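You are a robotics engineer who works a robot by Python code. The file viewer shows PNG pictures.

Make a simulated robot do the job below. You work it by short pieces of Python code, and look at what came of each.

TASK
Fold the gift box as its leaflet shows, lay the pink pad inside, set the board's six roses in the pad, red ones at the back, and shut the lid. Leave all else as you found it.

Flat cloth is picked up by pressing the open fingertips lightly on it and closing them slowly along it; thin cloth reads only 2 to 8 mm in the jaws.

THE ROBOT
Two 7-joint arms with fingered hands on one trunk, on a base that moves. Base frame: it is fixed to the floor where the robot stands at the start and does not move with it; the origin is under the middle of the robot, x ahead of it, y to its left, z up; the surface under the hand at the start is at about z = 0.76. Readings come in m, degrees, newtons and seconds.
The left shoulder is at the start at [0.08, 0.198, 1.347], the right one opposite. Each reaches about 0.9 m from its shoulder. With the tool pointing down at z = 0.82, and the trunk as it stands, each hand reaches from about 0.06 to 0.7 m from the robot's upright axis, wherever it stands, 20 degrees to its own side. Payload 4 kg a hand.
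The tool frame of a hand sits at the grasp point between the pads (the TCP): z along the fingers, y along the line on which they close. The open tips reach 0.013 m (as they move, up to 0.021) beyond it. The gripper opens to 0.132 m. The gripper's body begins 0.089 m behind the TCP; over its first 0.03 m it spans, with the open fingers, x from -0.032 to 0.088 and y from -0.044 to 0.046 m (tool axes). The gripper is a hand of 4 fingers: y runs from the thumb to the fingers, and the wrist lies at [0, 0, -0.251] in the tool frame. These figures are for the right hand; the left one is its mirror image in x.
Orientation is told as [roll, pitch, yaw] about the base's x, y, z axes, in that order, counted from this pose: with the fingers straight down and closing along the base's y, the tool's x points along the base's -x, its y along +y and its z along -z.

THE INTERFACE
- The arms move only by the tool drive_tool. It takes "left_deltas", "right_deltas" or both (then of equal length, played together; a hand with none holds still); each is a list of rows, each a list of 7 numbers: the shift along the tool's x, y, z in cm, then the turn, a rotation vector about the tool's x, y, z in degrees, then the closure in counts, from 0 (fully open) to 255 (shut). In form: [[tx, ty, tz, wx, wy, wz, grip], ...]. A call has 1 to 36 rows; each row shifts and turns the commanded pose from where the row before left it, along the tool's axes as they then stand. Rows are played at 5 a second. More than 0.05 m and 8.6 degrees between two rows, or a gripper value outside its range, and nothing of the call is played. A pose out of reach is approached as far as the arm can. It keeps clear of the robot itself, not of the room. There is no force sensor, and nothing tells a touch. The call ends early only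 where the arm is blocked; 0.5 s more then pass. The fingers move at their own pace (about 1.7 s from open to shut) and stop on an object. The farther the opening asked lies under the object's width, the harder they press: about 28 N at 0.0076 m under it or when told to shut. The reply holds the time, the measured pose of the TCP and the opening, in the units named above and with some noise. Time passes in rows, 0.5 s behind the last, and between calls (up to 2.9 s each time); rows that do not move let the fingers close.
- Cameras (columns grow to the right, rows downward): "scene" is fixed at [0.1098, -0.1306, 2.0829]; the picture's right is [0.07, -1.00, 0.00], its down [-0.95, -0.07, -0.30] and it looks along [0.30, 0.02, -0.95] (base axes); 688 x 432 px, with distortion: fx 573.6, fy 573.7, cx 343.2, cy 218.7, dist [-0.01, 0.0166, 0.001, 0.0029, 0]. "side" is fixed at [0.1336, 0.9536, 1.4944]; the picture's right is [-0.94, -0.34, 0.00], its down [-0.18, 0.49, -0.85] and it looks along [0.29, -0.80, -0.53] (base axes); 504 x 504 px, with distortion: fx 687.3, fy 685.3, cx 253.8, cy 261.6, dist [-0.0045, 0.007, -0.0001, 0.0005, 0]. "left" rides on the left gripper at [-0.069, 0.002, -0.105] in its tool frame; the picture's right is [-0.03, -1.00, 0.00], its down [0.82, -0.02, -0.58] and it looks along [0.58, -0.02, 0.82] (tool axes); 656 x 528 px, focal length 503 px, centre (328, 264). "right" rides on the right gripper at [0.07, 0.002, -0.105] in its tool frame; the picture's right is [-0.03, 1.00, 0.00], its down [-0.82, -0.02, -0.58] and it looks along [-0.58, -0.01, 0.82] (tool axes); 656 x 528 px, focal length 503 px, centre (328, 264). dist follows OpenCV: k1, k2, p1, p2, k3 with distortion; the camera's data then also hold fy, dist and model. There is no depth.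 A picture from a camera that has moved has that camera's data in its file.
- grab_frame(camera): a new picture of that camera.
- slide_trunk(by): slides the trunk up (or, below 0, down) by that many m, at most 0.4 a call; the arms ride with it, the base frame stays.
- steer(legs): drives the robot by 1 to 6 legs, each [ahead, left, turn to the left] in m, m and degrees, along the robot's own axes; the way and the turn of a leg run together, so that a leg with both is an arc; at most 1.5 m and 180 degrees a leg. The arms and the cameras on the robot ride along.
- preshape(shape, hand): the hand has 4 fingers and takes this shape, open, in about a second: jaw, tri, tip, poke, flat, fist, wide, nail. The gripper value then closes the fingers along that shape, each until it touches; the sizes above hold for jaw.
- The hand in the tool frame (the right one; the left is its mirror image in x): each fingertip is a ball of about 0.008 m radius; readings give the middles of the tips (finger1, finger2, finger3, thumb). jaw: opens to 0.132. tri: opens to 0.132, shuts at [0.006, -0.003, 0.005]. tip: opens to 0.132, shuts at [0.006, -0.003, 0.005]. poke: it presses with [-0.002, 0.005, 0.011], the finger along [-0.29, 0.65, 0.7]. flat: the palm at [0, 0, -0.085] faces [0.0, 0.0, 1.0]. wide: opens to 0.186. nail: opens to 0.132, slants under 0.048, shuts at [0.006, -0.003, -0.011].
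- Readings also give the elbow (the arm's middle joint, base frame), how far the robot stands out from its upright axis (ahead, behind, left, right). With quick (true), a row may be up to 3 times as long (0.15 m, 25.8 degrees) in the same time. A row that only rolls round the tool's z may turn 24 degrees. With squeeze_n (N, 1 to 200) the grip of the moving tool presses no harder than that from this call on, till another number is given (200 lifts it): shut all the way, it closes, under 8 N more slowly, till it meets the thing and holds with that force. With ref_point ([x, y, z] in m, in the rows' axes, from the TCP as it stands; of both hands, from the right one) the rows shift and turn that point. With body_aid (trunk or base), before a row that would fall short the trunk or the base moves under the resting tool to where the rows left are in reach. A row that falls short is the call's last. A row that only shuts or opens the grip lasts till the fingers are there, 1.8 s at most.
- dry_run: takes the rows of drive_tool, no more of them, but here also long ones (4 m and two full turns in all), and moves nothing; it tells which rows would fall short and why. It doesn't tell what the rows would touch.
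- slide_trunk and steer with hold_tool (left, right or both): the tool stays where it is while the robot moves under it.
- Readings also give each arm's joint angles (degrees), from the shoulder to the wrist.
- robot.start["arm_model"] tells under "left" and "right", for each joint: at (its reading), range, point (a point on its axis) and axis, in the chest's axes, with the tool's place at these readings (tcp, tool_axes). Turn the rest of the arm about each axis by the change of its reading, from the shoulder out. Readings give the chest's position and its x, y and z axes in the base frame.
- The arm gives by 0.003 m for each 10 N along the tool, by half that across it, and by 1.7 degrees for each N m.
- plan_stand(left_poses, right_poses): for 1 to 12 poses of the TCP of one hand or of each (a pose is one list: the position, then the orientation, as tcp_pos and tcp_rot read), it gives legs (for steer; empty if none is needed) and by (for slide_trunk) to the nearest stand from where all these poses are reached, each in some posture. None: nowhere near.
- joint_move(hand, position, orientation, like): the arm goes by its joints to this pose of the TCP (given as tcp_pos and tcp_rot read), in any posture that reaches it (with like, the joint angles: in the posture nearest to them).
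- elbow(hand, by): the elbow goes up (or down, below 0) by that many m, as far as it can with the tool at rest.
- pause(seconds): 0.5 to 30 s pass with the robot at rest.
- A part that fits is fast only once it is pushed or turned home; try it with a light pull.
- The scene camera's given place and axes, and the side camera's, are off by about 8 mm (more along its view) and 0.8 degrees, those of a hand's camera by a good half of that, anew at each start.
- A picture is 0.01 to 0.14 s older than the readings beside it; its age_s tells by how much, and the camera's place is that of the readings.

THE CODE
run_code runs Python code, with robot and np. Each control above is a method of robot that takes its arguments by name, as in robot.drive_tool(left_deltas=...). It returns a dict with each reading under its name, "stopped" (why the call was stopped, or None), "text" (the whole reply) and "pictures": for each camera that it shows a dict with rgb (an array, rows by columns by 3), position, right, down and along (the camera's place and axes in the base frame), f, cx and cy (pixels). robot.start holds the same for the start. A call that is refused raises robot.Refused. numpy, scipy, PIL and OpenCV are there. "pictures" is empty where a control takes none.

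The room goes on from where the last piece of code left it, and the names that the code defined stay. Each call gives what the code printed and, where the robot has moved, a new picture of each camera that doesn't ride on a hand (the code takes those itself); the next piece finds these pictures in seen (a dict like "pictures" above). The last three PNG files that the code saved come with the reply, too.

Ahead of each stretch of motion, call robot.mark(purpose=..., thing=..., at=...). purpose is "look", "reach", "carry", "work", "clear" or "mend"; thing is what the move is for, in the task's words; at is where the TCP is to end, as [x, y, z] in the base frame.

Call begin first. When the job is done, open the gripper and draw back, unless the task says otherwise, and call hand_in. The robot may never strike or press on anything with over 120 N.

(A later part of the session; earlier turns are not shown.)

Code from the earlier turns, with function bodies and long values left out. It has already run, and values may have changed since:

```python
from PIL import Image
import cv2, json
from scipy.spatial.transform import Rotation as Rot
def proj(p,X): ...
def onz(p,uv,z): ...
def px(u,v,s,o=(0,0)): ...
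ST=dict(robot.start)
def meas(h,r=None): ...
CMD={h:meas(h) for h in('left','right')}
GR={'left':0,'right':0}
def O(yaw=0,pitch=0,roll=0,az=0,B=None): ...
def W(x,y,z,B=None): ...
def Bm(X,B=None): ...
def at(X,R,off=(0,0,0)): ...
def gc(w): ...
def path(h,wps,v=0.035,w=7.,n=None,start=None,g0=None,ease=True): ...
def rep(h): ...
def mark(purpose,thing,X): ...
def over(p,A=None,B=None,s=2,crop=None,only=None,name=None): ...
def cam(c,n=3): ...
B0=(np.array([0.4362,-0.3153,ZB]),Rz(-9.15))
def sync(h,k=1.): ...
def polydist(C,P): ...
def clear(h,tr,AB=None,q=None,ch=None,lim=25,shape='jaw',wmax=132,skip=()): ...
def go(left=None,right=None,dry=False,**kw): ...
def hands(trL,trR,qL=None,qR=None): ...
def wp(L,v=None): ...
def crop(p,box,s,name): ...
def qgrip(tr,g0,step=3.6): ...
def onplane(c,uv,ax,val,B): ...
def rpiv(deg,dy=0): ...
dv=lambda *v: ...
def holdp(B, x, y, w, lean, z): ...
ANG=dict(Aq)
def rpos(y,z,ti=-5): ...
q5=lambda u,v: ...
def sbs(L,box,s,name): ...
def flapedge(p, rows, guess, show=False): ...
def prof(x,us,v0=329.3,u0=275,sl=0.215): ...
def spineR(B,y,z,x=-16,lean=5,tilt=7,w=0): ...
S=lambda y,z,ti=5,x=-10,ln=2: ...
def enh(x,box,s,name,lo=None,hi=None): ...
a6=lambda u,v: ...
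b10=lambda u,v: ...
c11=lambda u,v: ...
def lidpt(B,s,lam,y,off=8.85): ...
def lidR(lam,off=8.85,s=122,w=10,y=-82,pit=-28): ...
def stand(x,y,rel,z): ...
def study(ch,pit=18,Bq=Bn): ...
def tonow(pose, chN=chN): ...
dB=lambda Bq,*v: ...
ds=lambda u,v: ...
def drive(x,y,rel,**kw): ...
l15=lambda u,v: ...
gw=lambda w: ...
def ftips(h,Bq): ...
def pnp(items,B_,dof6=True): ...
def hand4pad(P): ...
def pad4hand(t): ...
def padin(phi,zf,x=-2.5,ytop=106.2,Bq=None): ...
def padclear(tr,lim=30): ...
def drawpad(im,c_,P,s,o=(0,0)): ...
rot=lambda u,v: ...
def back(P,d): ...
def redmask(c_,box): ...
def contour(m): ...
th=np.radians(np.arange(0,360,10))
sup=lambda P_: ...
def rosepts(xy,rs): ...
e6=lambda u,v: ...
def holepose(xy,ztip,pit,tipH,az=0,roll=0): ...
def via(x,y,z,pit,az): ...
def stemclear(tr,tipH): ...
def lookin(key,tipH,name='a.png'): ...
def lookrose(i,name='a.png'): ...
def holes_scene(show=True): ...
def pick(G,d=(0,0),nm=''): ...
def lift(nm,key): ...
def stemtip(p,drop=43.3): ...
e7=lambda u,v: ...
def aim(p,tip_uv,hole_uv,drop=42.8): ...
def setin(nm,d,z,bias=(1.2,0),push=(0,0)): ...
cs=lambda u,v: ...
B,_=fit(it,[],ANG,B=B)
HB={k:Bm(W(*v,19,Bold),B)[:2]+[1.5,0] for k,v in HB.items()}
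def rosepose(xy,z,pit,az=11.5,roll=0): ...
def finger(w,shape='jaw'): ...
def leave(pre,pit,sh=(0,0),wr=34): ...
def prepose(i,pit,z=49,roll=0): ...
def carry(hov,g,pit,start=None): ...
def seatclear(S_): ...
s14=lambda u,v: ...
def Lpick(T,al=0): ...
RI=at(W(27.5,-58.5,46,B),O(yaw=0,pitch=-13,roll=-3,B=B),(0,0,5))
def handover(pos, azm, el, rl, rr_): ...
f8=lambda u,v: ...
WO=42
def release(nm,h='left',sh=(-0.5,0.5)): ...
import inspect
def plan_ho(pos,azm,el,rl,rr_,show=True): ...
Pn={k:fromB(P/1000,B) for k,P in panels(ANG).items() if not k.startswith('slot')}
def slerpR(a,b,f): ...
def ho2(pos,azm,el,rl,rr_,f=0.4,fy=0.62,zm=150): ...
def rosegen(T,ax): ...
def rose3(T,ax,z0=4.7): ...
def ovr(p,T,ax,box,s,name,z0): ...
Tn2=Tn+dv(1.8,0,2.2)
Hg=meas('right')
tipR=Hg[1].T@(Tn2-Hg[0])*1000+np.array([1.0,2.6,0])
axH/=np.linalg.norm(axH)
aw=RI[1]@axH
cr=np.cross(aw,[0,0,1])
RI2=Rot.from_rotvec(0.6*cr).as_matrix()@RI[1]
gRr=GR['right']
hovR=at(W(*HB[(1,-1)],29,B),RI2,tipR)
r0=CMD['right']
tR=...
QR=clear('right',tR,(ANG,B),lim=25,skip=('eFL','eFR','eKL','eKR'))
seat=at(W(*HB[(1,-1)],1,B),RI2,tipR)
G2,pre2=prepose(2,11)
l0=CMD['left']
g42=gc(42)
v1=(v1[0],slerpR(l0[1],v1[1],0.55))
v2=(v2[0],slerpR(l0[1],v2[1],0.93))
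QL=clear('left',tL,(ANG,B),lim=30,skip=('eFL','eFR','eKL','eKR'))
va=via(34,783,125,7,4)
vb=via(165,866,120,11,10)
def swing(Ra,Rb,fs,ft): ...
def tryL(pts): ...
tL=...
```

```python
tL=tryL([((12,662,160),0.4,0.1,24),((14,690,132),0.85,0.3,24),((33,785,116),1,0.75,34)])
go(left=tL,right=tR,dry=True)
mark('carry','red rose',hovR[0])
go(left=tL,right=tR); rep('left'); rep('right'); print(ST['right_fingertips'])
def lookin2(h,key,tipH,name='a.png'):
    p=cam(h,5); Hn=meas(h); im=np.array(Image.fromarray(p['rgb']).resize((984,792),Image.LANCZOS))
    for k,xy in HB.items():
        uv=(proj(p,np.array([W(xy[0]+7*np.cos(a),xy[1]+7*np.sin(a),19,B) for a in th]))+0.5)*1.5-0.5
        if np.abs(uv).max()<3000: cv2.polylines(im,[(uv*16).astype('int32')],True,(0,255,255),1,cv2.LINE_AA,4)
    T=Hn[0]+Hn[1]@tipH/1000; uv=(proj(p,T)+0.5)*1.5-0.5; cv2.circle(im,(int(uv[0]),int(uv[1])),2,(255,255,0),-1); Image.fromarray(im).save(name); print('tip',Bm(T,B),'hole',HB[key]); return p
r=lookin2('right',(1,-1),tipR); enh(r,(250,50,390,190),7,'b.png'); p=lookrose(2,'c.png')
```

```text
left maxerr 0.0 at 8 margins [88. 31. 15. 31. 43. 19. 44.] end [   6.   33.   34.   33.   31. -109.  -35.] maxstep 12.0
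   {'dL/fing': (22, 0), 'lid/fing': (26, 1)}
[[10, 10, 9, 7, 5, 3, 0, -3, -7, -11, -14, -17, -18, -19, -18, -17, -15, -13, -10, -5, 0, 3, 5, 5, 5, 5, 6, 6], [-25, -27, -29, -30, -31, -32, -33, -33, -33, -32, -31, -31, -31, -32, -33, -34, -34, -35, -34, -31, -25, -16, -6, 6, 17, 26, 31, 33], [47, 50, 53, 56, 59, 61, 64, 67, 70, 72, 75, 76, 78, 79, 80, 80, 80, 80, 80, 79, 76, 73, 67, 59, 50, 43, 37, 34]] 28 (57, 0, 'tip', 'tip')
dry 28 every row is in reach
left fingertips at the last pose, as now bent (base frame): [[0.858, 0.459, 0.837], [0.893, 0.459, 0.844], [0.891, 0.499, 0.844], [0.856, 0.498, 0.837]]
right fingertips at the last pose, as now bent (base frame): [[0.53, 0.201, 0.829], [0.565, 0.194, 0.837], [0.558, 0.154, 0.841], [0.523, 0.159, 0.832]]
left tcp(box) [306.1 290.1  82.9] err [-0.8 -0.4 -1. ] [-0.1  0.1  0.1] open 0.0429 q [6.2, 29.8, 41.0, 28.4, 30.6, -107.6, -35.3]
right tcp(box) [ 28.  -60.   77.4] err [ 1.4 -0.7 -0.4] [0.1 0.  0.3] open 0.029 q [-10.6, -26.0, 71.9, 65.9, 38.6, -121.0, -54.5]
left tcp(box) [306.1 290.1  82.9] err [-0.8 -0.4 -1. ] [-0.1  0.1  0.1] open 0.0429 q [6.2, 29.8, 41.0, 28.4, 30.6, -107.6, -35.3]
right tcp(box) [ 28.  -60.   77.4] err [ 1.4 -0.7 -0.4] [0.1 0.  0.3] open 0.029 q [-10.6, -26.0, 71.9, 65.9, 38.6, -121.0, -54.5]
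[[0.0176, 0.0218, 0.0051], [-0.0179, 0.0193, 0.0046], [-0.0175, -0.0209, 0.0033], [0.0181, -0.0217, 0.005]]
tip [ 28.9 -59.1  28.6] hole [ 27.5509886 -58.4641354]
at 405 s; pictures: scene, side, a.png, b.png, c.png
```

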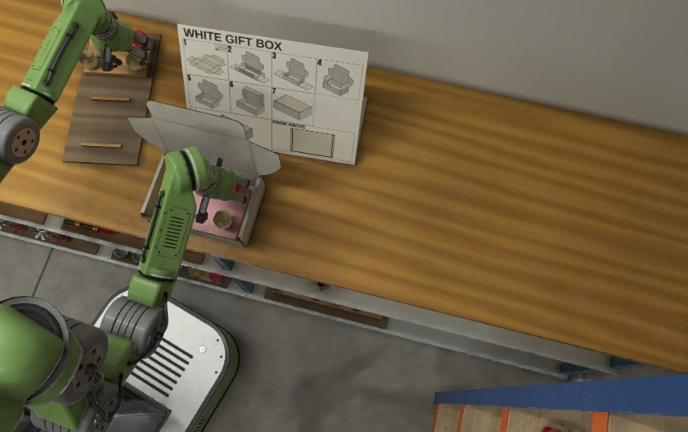

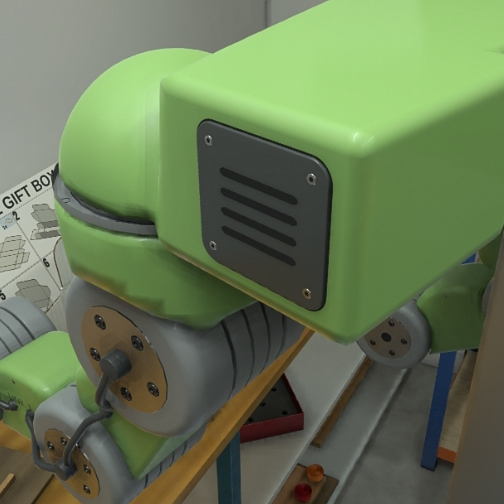

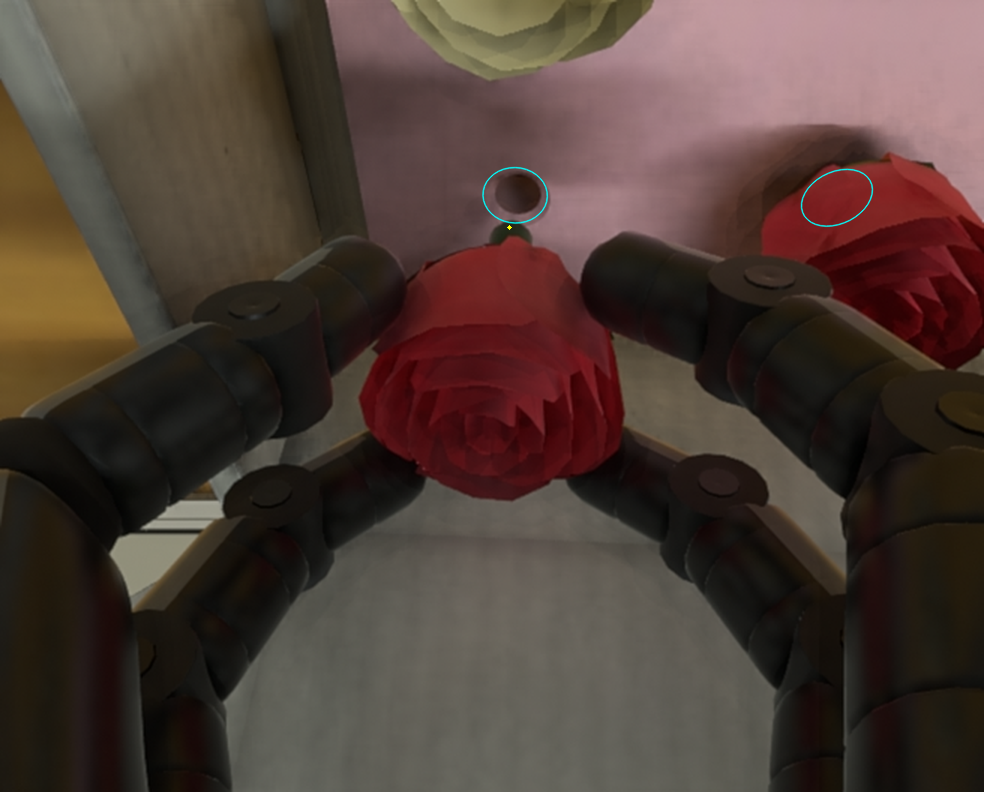

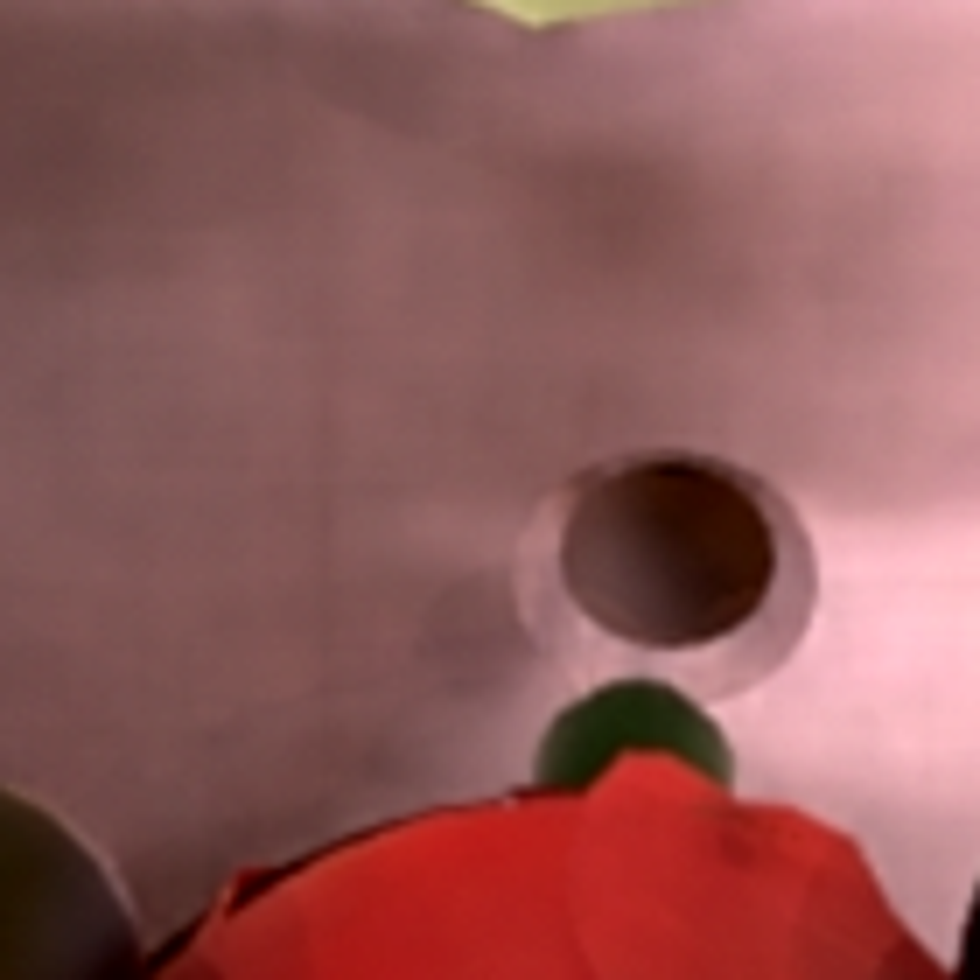

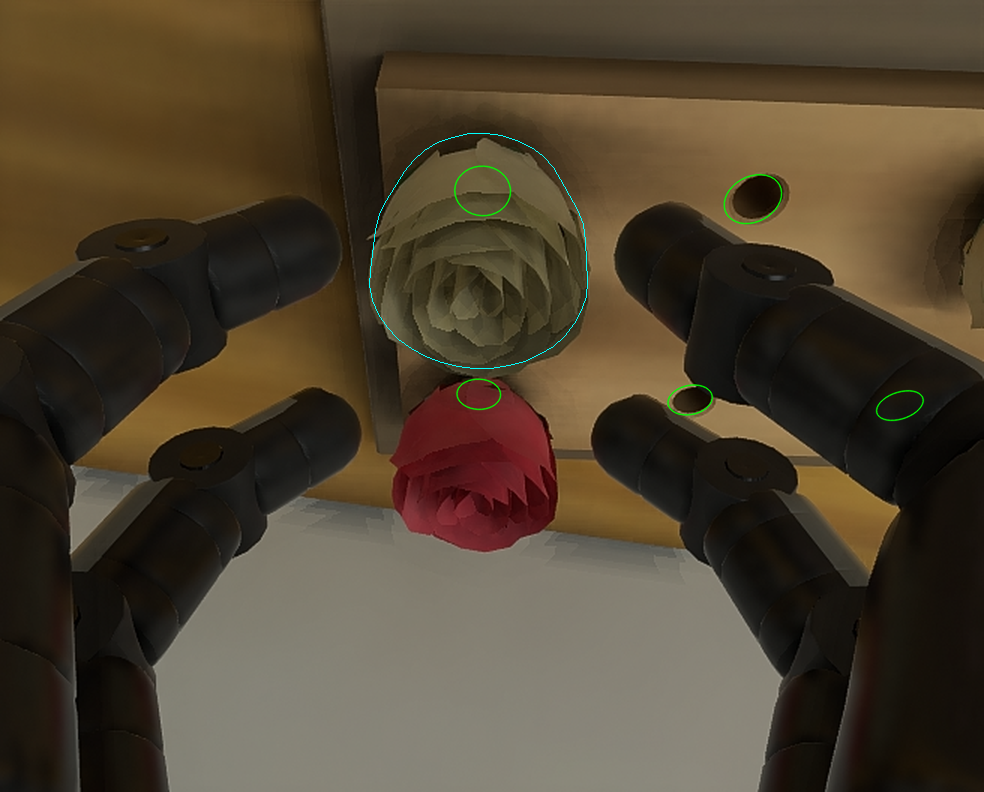

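```python
Hn=meas('right'); zt=(Hn[0]+Hn[1]@tipR/1000)[2]
X=onz(r,px(637,680,7,(250,50)),zt); d_=X-r['position']; d_[2]=0; X=Bm(X+0.0022*d_/np.linalg.norm(d_),B)
H1=onplane(r,px(668,555,7,(250,50)),2,17,B); H2=onplane(r,px(666,578,7,(250,50)),2,19,B); print(X,H1,H2)
# stem silhouette sides at its widest
for uv in((535,770),(735,770)): print(Bm(onz(r,px(*uv,7,(250,50)),zt+0.004),B))
print(Bm(Hn[0]+Hn[1]@[0,0,.005],B))
```

```text
[ 29.3 -58.9  28.6] [ 28.31985156 -57.85557551  17.        ] [ 28.23881669 -57.87205826  19.        ]
[ 29.2 -63.2  32.6]
[ 29.  -54.3  32.6]
[ 29.2 -60.3  72.5]
at 405 s; pictures: none, as the robot has not moved
```

```python
def setin2(h,nm,d,z,push=(0,0),zend=-2):
    sync(h); c0=CMD[h]; g=GR[h]; d=np.array(d,float); push=np.array(push,float)
    L=[(d*0.8,z-3),(d,z-8.5),(d,13),(d+0.5*push,8),(d+push,4),(d+push+[0.3,0],1),(d+push+[0.6,0],zend)]
    go(**{h:[(c0[0]+dv(a[0],a[1],zz-z),c0[1],g) for a,zz in L]}); print(ST[h+'_fingertips'],'cage',Bm(meas(h)[0]+meas(h)[1]@[0,0,.005],B))
    p=cam(h,3); crop(p,(0,0,656,528),1.5,'a.png'); return p
mark('work','red rose',Hn[0]+[0,0,-0.03])
r=setin2('right','red rose',(-0.9,1.0),28.6)
s=cam('scene',3); crop(s,(110,90,310,260),5,'b.png')
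```

```text
right tcp(box) [ 30.3 -58.3  49.8] err [2.6 0.7 3. ] [ 0.1 -0.2  0.4] open 0.0299 q [-10.8, -25.3, 67.7, 65.8, 35.4, -115.5, -57.1]
[[0.0179, 0.0203, 0.004], [-0.0179, 0.0193, 0.0046], [-0.0179, -0.0195, 0.0048], [0.0185, -0.0214, 0.0044]] cage [ 31.5 -58.6  45. ]
at 407 s; pictures: scene, side, a.png, b.png
```

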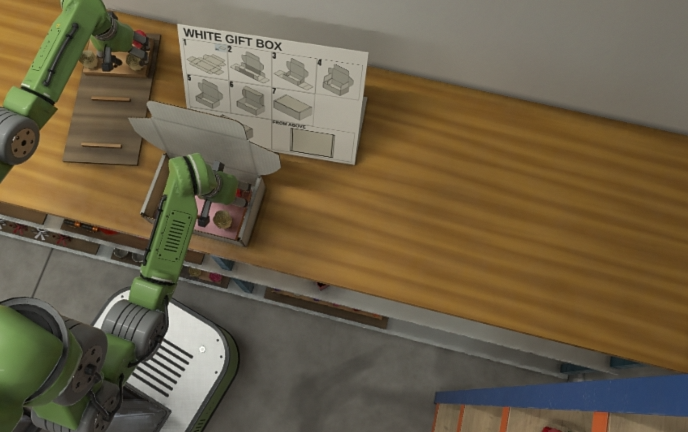

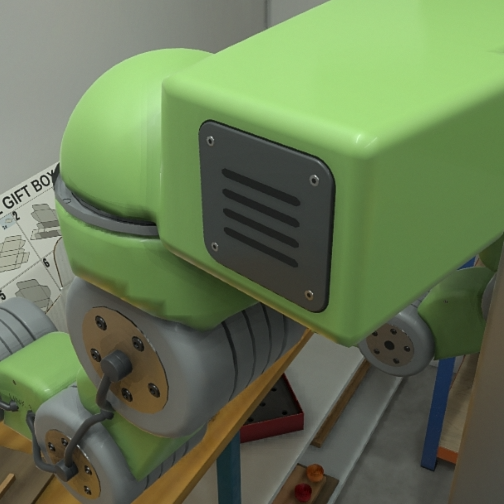

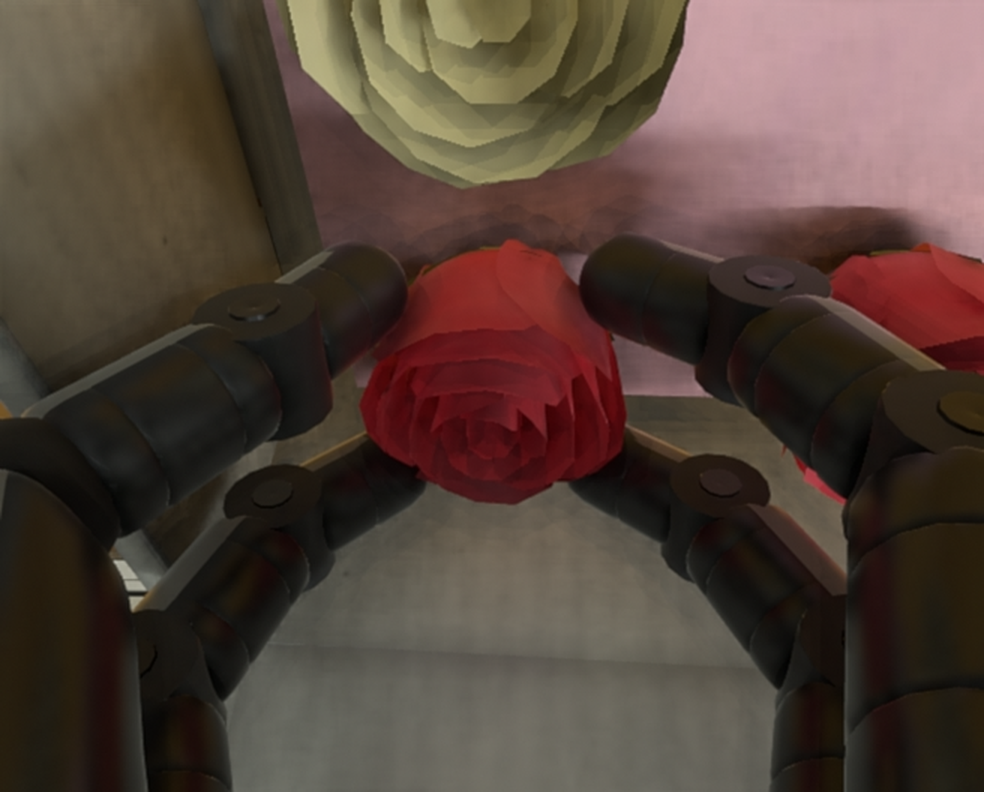

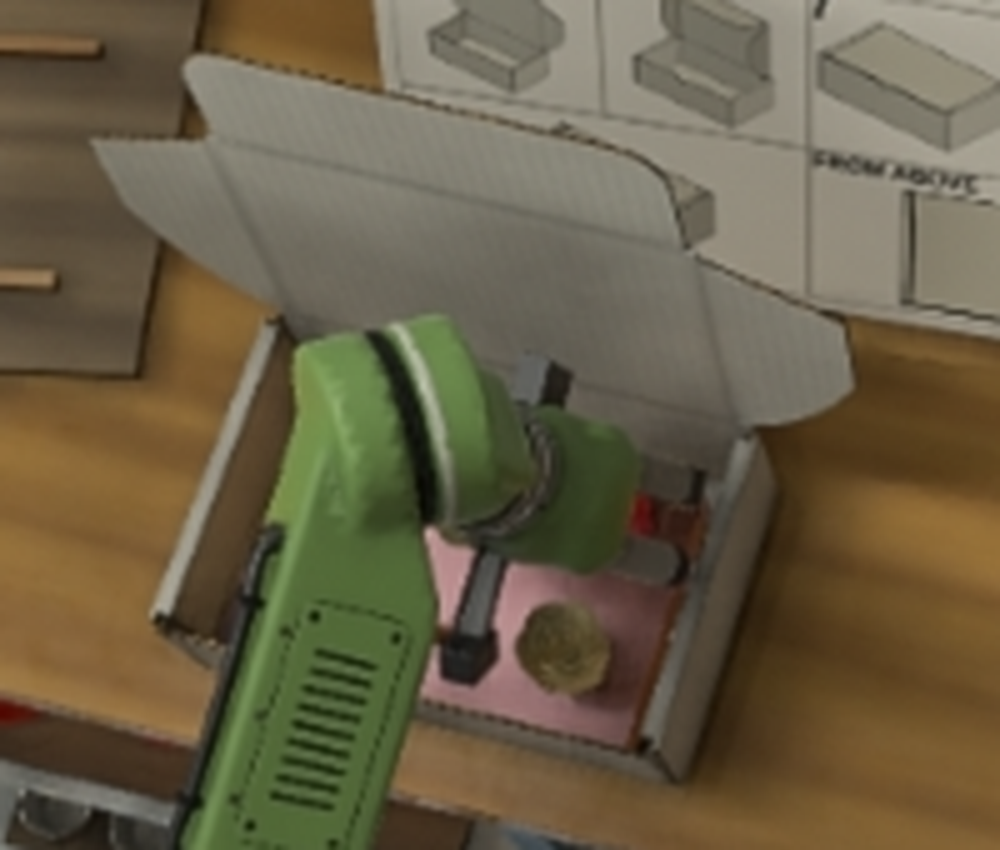

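```python
r=release('red rose','right',sh=(1.2,1.6)); rep('right')
s=cam('scene',3); crop(s,(110,90,310,260),5,'b.png')
```

```text
right tcp(box) [ 28.9 -57.1  84.6] err [-0.1  0.3 -0.7] [ 0.2 -0.1  0.4] open 0.0417 q [-11.0, -26.3, 73.3, 65.4, 39.2, -122.2, -53.4]
right tcp(box) [ 28.9 -57.1  84.6] err [-0.1  0.3 -0.7] [ 0.2 -0.1  0.4] open 0.0417 q [-11.0, -26.3, 73.3, 65.4, 39.2, -122.2, -53.4]
at 409 s; pictures: scene, side, a.png, b.png
```

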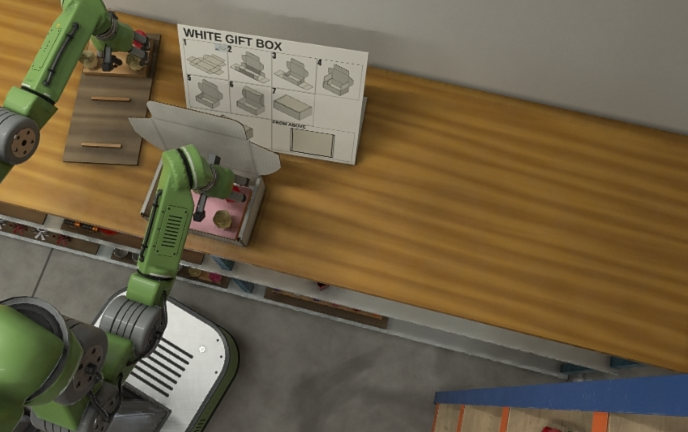

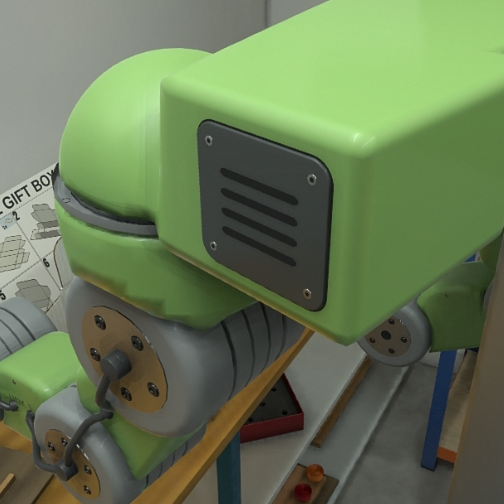

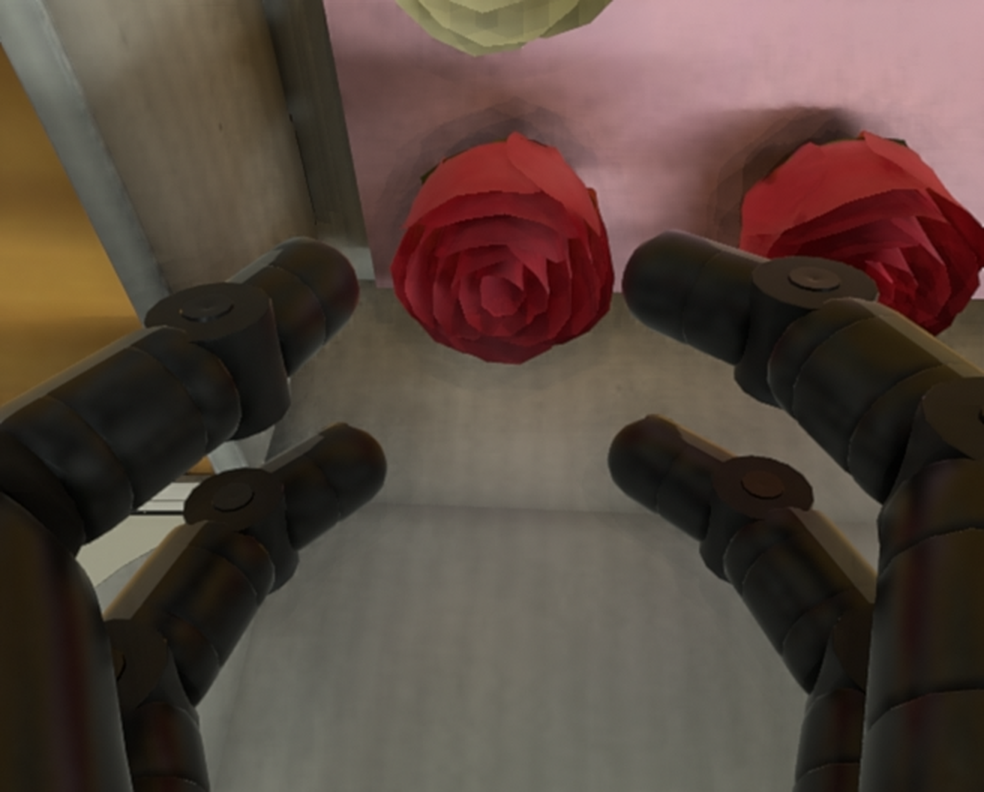

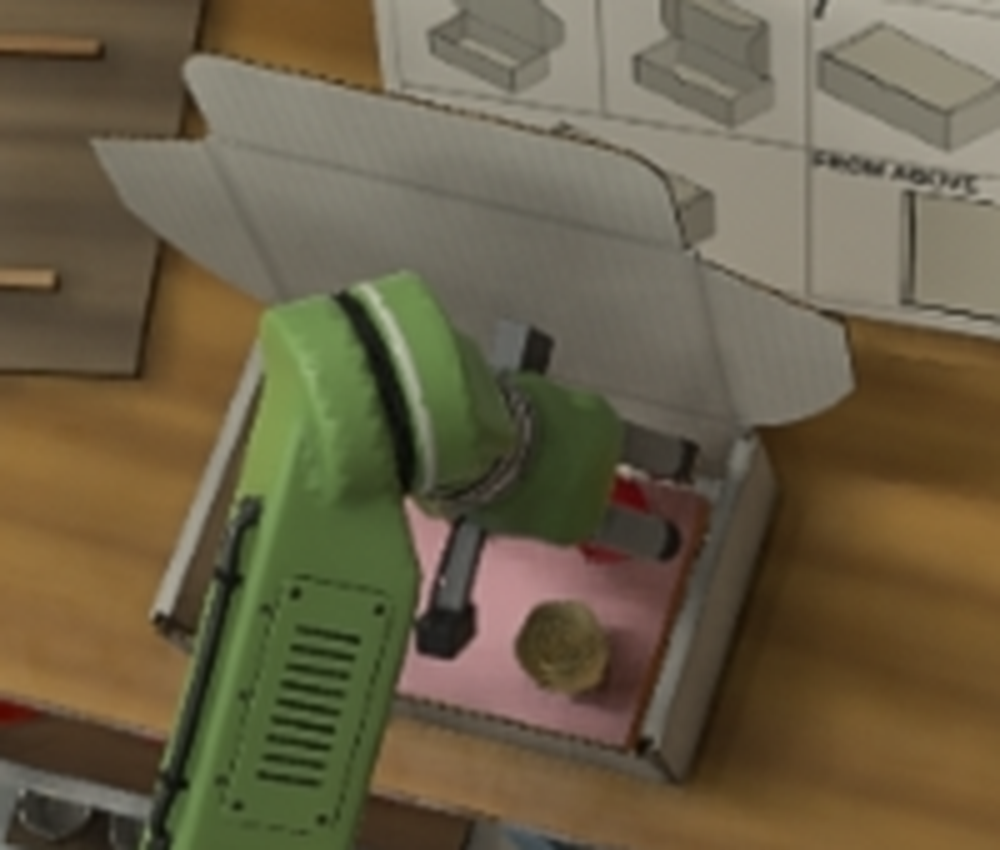

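```python
sync('right'); r0=CMD['right']; g=GR['right']
for pk in [(-10,320,115),(10,330,110),(0,300,100)]:
    PK=(W(*pk,B0),O(yaw=0,pitch=-6,roll=0,az=-5,B=B0))
    tR=path('right',wp([(r0[0]+dB(B,-6,-2,28),r0[1],g)],0.02)+wp([(W(14,-125,116,B),slerpR(r0[1],PK[1],0.5),g),PK+(g,)],0.04),w=7)
    QR=clear('right',tR,(ANG,B),lim=30,skip=('eFL','eFR','eKL','eKR')); print(QR[:,:2].round().astype(int).T.tolist(),len(tR))
```

```text
right maxerr 0.0 at 3 margins [ 90.  39.  16.  47. 109.  27. 108.] end [  17.  -11.   75.   49.   55. -137.  -64.] maxstep 7.0
   {'bR/tip': (24, 0), 'lid/tip': (27, 0), 'sR/tip': (28, 0), 'bR/fing': (29, 0)}
[[-11, -11, -7, 0, 6, 11, 15, 17], [-26, -27, -27, -23, -20, -16, -13, -11]] 8
right maxerr 0.0 at 3 margins [ 92.  39.  16.  45. 111.  29. 109.] end [  15.   -7.   73.   47.   53. -135.  -63.] maxstep 7.0
   {'bR/tip': (24, 0), 'sR/tip': (26, 4), 'lid/tip': (27, 0), 'bR/fing': (28, 0), 'K/tip': (30, 0)}
[[-11, -11, -8, -1, 4, 9, 13, 15], [-26, -27, -27, -24, -20, -15, -10, -7]] 8
right maxerr 0.0 at 3 margins [ 89.  39.  16.  45. 111.  29. 104.] end [  18.   -5.   69.   47.   52. -133.  -68.] maxstep 7.0
   {'bR/tip': (24, 0), 'sR/tip': (26, 4), 'lid/tip': (27, 0), 'bR/fing': (28, 0), 'K/tip': (30, 0)}
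[[-11, -11, -8, -1, 4, 9, 13, 17, 18], [-26, -27, -27, -24, -21, -17, -12, -8, -5]] 9
at 409 s; pictures: none, as the robot has not moved
```

```python
PK=(W(0,315,105,B0),O(yaw=0,pitch=-6,roll=0,az=-5,B=B0))
tR=path('right',wp([(r0[0]+dB(B,-6,-2,28),r0[1],g)],0.02)+wp([(W(14,-125,116,B),slerpR(r0[1],PK[1],0.5),g),PK+(g,)],0.04),w=7)
sync('left'); Gc=(G2[0]+dB(B0,0.8,0,0),G2[1]); mark('reach','cream rose',Gc[0])
tL=path('left',wp([Gc+(gc(WO),)],0.011)); tL=[CMD['left']+(GR['left'],)]*(len(tR)-len(tL))+tL
go(left=tL,right=tR)
go(left=[CMD['left']+(gc(16),)],squeeze_n=8); print(ST['left_fingertips'])
p=lift('cream rose',(-1,0)); tipH=stemtip(p); print(tipH)
s=cam('scene',4); crop(s,(110,90,310,260),5,'c.png')
```

```text
left tcp(box) [309.  291.8  53.9] err [-0.6  1.3 -0. ] [-0.1 -0.   0. ] open 0.0429 q [6.3, 31.5, 35.6, 27.0, 27.3, -100.7, -38.4]
right tcp(box) [   3.1 -248.5  104.8] err [ 1.2  0.1 -0.2] [-0.  -0.4  0.3] open 0.0417 q [16.9, -9.0, 72.3, 47.5, 51.9, -132.7, -67.5]
left tcp(box) [309.3 291.8  53.6] err [-0.4  1.3 -0.3] [-0.1 -0.   0. ] open 0.0282 q [6.3, 31.6, 35.6, 27.0, 27.3, -100.6, -38.4]
[[-0.0178, 0.0188, 0.0041], [0.0179, 0.0198, 0.0033], [0.0175, -0.0199, 0.0046], [-0.019, -0.0202, 0.0039]]
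left tcp(box) [309.4 290.5  98.8] err [-0.3 -0.   0.9] [-0.1 -0.2  0.1] open 0.0276 q [6.3, 30.9, 41.8, 26.8, 30.7, -107.9, -35.3]
stem px 322.5 137 rel cage [  1.    0.6 -43.3]
[-7.30693661 -0.42363811 47.69316509]
at 413 s; pictures: scene, side, a.png, b.png, c.png
```

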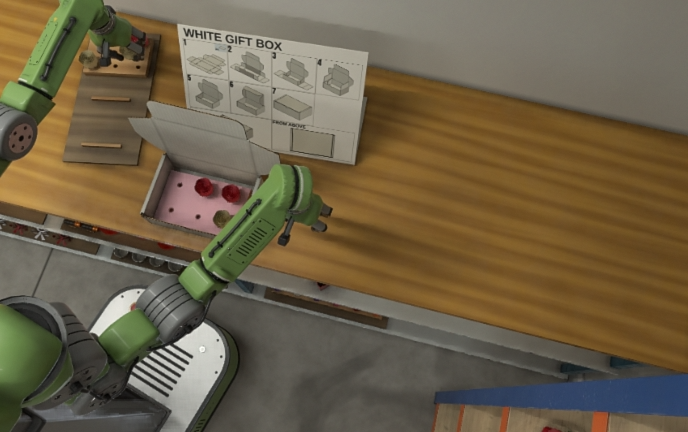

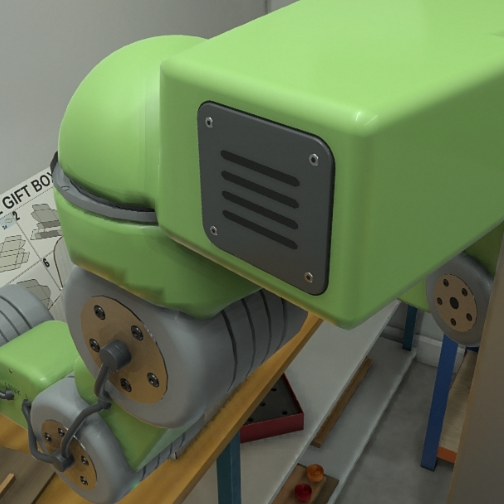

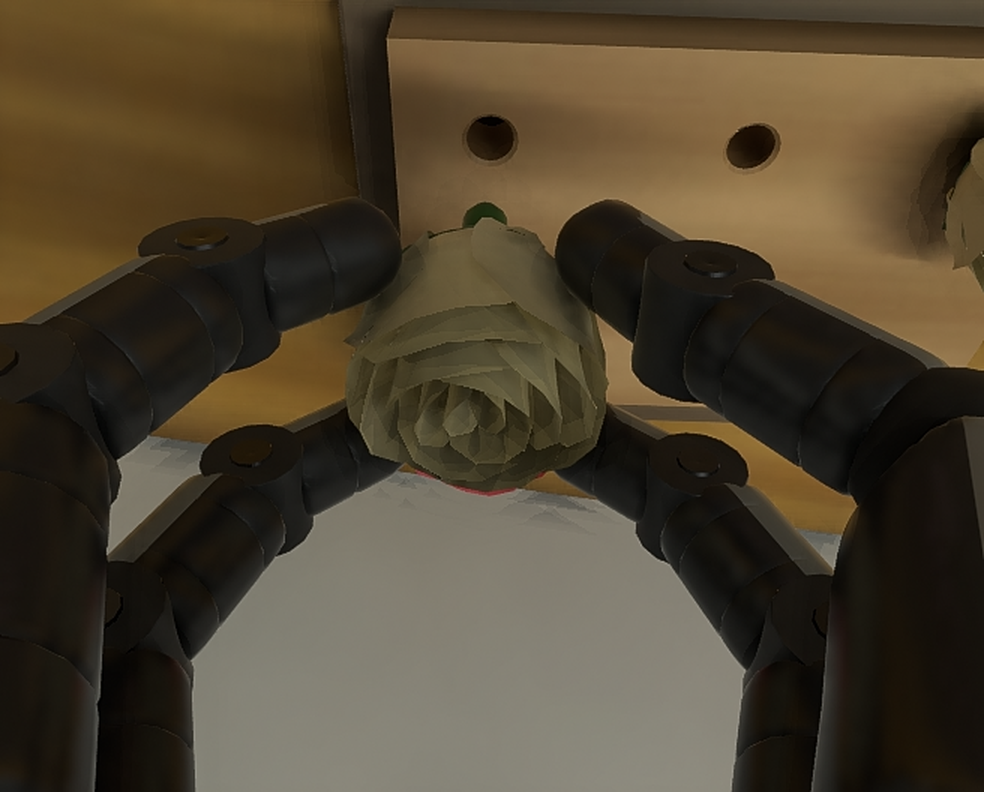

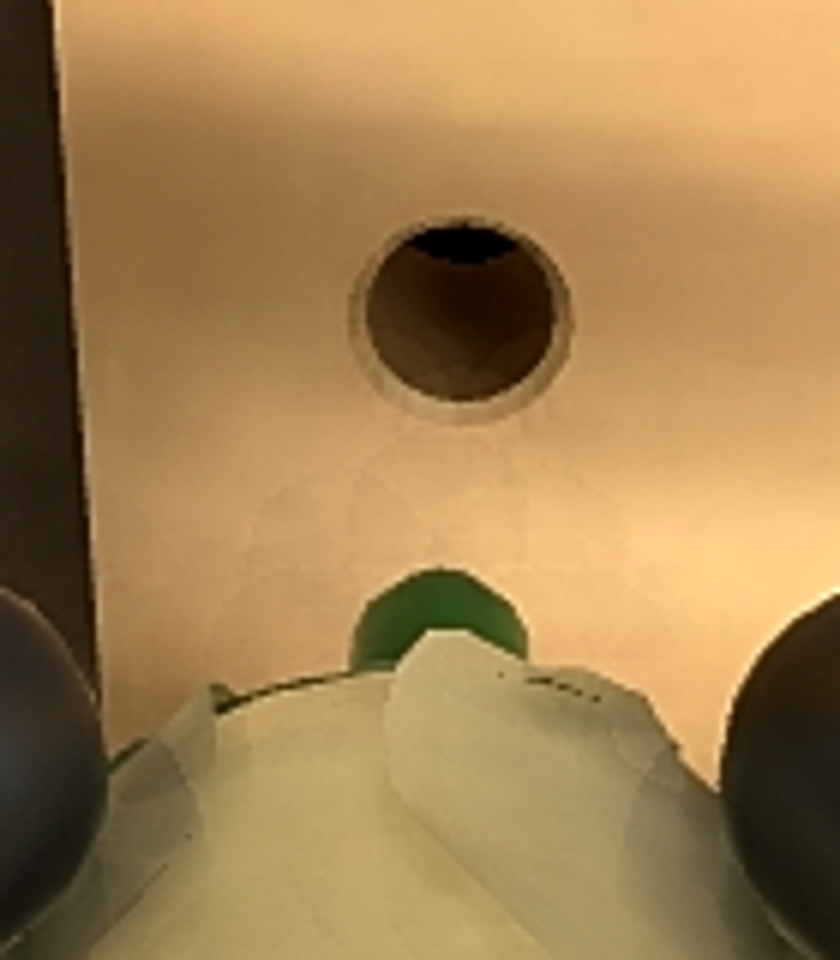

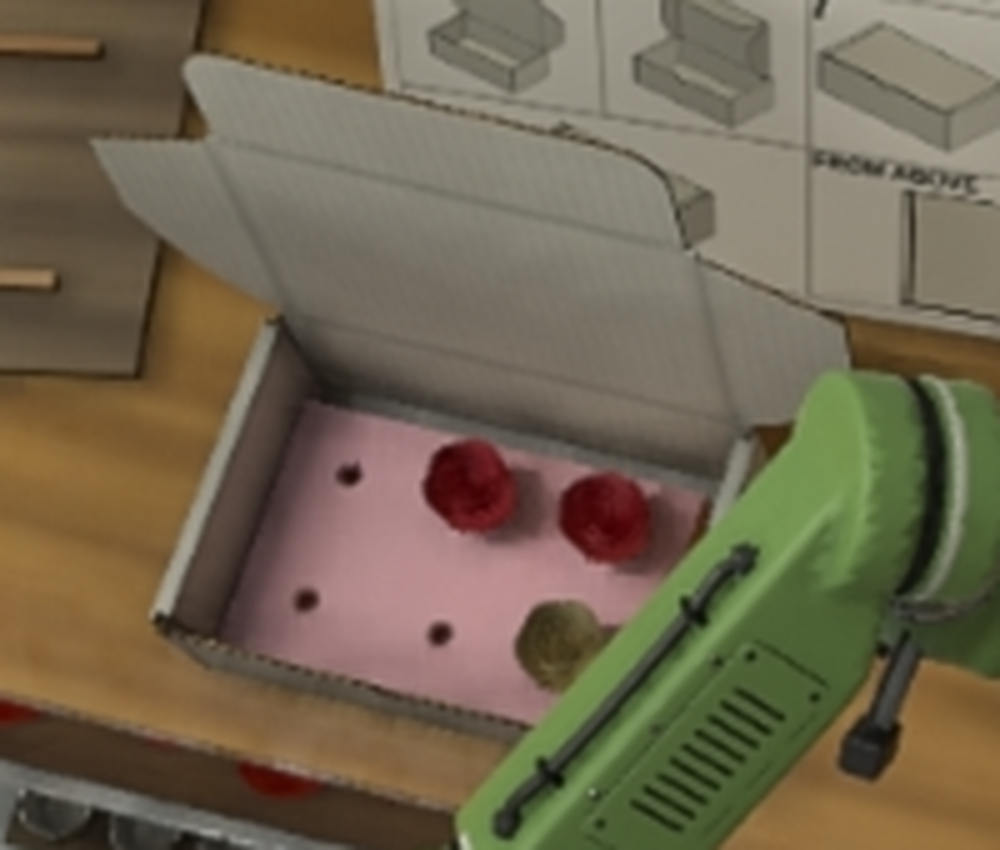

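```python
hs=holes_scene(); print(ST['chest position'])
for k,v in hs.items(): HB[k]=v-np.array([0.3,-1.2])
print(HB)
sync('left'); g=GR['left']
hov=holepose(HB[(-1,0)],29,11,tipH)
tL=carry(hov,g,11)
QL=clear('left',tL,(ANG,B),lim=25,skip=('eFL','eFR','eKL','eKR')); print(QL[:,:2].round().astype(int).T.tolist(),len(tL),hands(tL,[CMD['right']+(GR['right'],)]))
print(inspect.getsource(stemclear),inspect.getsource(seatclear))
for xy in (HB[(-1,0)],HB[(-1,0)]+[8,-16]):
    st_=holepose(xy,1,11,tipH); clear('left',[st_+(gc(42),)],(ANG,B),q=QL[-1],lim=25,skip=('eFL','eFR','eKL','eKR')); print(hands([st_+(g,)],[CMD['right']+(GR['right'],)],QL[-1]))
```

```text
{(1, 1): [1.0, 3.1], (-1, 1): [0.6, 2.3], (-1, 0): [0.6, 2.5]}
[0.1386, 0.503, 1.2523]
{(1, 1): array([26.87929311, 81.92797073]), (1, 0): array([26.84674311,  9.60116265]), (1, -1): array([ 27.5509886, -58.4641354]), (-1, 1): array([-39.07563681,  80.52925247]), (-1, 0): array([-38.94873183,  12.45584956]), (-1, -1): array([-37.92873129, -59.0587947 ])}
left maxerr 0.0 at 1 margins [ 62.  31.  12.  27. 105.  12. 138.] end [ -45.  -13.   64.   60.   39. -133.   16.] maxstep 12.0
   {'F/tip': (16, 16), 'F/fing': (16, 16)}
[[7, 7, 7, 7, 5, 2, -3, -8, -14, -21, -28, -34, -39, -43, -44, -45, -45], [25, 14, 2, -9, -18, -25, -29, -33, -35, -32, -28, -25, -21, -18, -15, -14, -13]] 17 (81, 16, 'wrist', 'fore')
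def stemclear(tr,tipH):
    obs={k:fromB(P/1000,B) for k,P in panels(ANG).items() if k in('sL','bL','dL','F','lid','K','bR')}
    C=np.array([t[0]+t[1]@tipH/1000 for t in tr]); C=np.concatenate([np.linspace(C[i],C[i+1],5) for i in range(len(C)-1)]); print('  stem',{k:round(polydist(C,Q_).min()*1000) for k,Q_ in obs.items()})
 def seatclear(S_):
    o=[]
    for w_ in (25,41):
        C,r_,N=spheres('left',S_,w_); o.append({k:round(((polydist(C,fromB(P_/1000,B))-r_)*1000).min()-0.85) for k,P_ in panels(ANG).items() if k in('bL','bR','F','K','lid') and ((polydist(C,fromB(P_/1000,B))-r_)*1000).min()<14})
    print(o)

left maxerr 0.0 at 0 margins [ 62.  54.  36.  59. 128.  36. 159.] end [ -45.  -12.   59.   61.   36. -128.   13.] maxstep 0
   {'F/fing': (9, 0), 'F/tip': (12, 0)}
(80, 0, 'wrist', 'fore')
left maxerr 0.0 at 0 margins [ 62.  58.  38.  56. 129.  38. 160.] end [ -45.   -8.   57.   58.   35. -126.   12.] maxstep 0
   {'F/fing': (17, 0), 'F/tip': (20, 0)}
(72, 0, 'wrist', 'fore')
at 413 s; pictures: none, as the robot has not moved
```

```python
for k,v in hs.items(): HB[k]=v+np.array([0.3,-1.2])
hov=holepose(HB[(-1,0)],29,11,tipH); tL=carry(hov,g,11); stemclear(tL,tipH)
mark('carry','cream rose',hov[0]); go(left=tL)
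p=lookin((-1,0),tipH); enh(p,(250,30,390,170),7,'b.png')
```

```text
stem {'F': 40, 'K': 73, 'lid': 73, 'sL': 21, 'bL': 22, 'dL': 70, 'bR': 125}
left tcp(box) [-41.2  12.4  75.4] err [-0.9  2.7 -1.8] [0.2 0.1 0.2] open 0.0264 q [-44.7, -19.9, 81.5, 42.6, 32.7, -122.3, 10.1]
tip [-39.4  12.9  27.2] hole [-38.34873183  10.05584956]
at 417 s; pictures: scene, side, a.png, b.png
```

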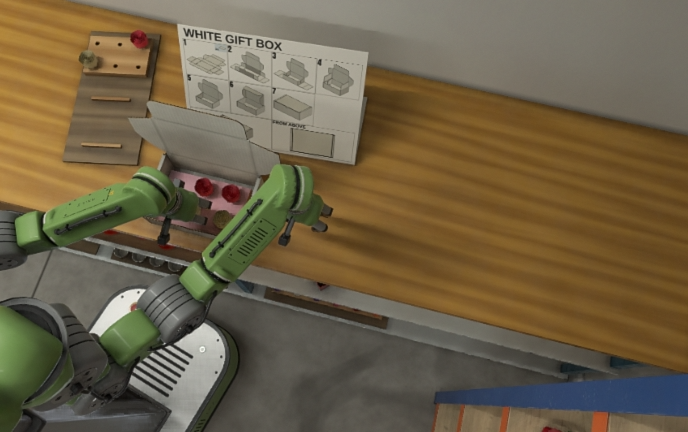

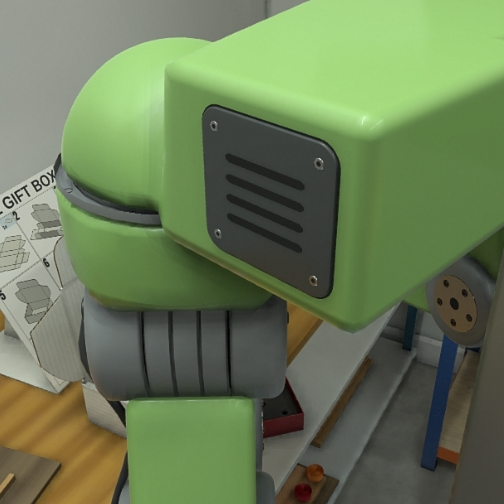

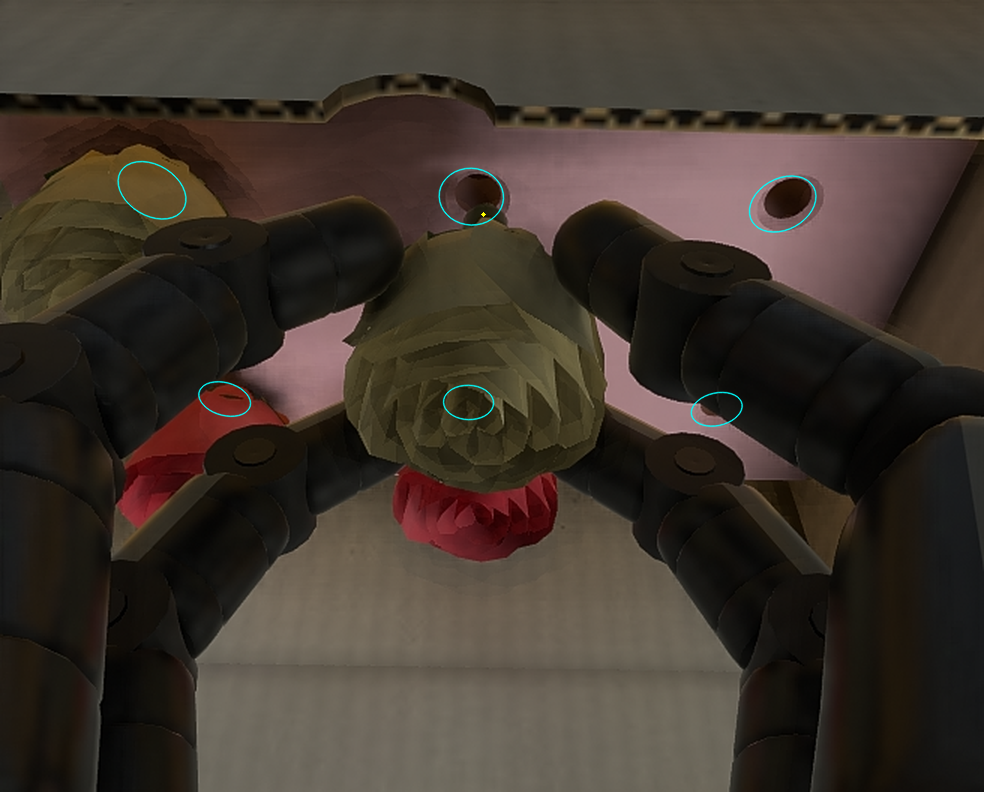

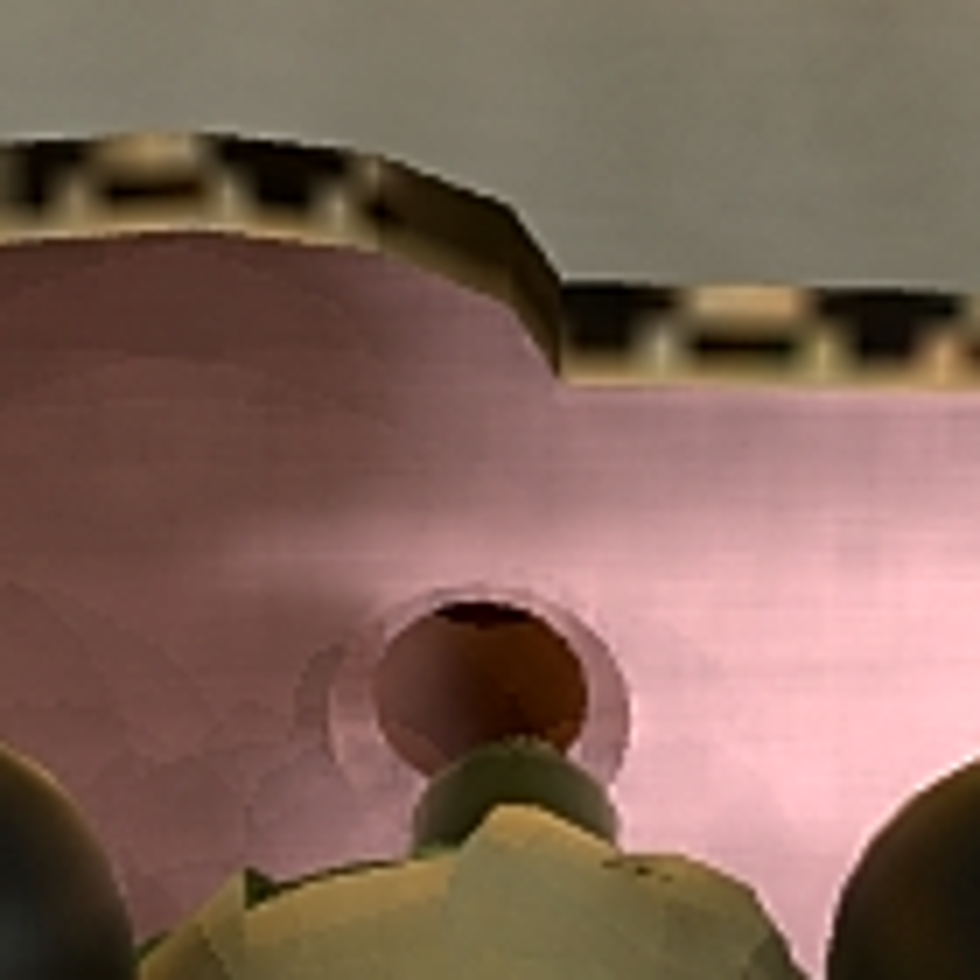

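```python
d,z=aim(p,(516,738),(482,696)); print(d,z)
for uv in((324,121),(495,124)): print(onplane(p,l15(*uv),2,73.5,B))
for uv in((979,140),(885,330),(800,478)): print('pad left edge',onplane(p,l15(*uv),2,19,B))
print(onplane(p,l15(790,198),2,17,B))
```

```text
tip [-40.2  13.2  27.7] hole [-38.   11.6  17. ]
[ 2.20719565 -1.6495267 ] 27.7
[-82.02213442  -7.26047872  73.5       ]
[-82.2281302   14.22148546  73.5       ]
pad left edge [-54.52582605 113.72568021  19.        ]
pad left edge [ -3.17231264 115.12988651  19.        ]
pad left edge [ 58.012324   113.14215231  19.        ]
[-38.90049537  80.30616273  17.        ]
at 417 s; pictures: none, as the robot has not moved
```

```python
sync('left'); c0=CMD['left']; g=GR['left']; d=np.array([2.2,-1.6])+[0.3,0.1]; push=np.array([11.5,-16.5])
Ls=[(d*0.8,z-3),(d,z-8.5),(d,13),(d+0.05*push,9),(d+0.3*push,7.5),(d+0.65*push,7),(d+0.93*push,6.5),(d+push,4),(d+push,1),(d+push+[0.3,0.3],-2)]
tl=[(c0[0]+dv(a[0],a[1],zz-z),c0[1],g) for a,zz in Ls]; mark('work','cream rose',tl[-1][0])
go(left=tl); print(ST['left_fingertips'],'cage',Bm(meas('left')[0]+meas('left')[1]@[0,0,.005],B))
p=cam('left',3); crop(p,(0,0,656,528),1.5,'a.png'); s=cam('scene',4); over(s,ANG,B,5,(110,90,310,260),name='b.png')
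```

```text
left tcp(box) [-26.8  -8.1  47.7] err [ 0.1 -2.7  2. ] [ 0.  -0.4  0.1] open 0.0266 q [-44.4, -12.8, 73.7, 39.3, 28.7, -115.6, 6.7]
[[-0.018, 0.0188, 0.004], [0.0179, 0.0189, 0.0039], [0.0178, -0.0193, 0.0041], [-0.0191, -0.0188, 0.0037]] cage [-25.8  -8.1  42.8]
at 419 s; pictures: scene, side, a.png, b.png
```

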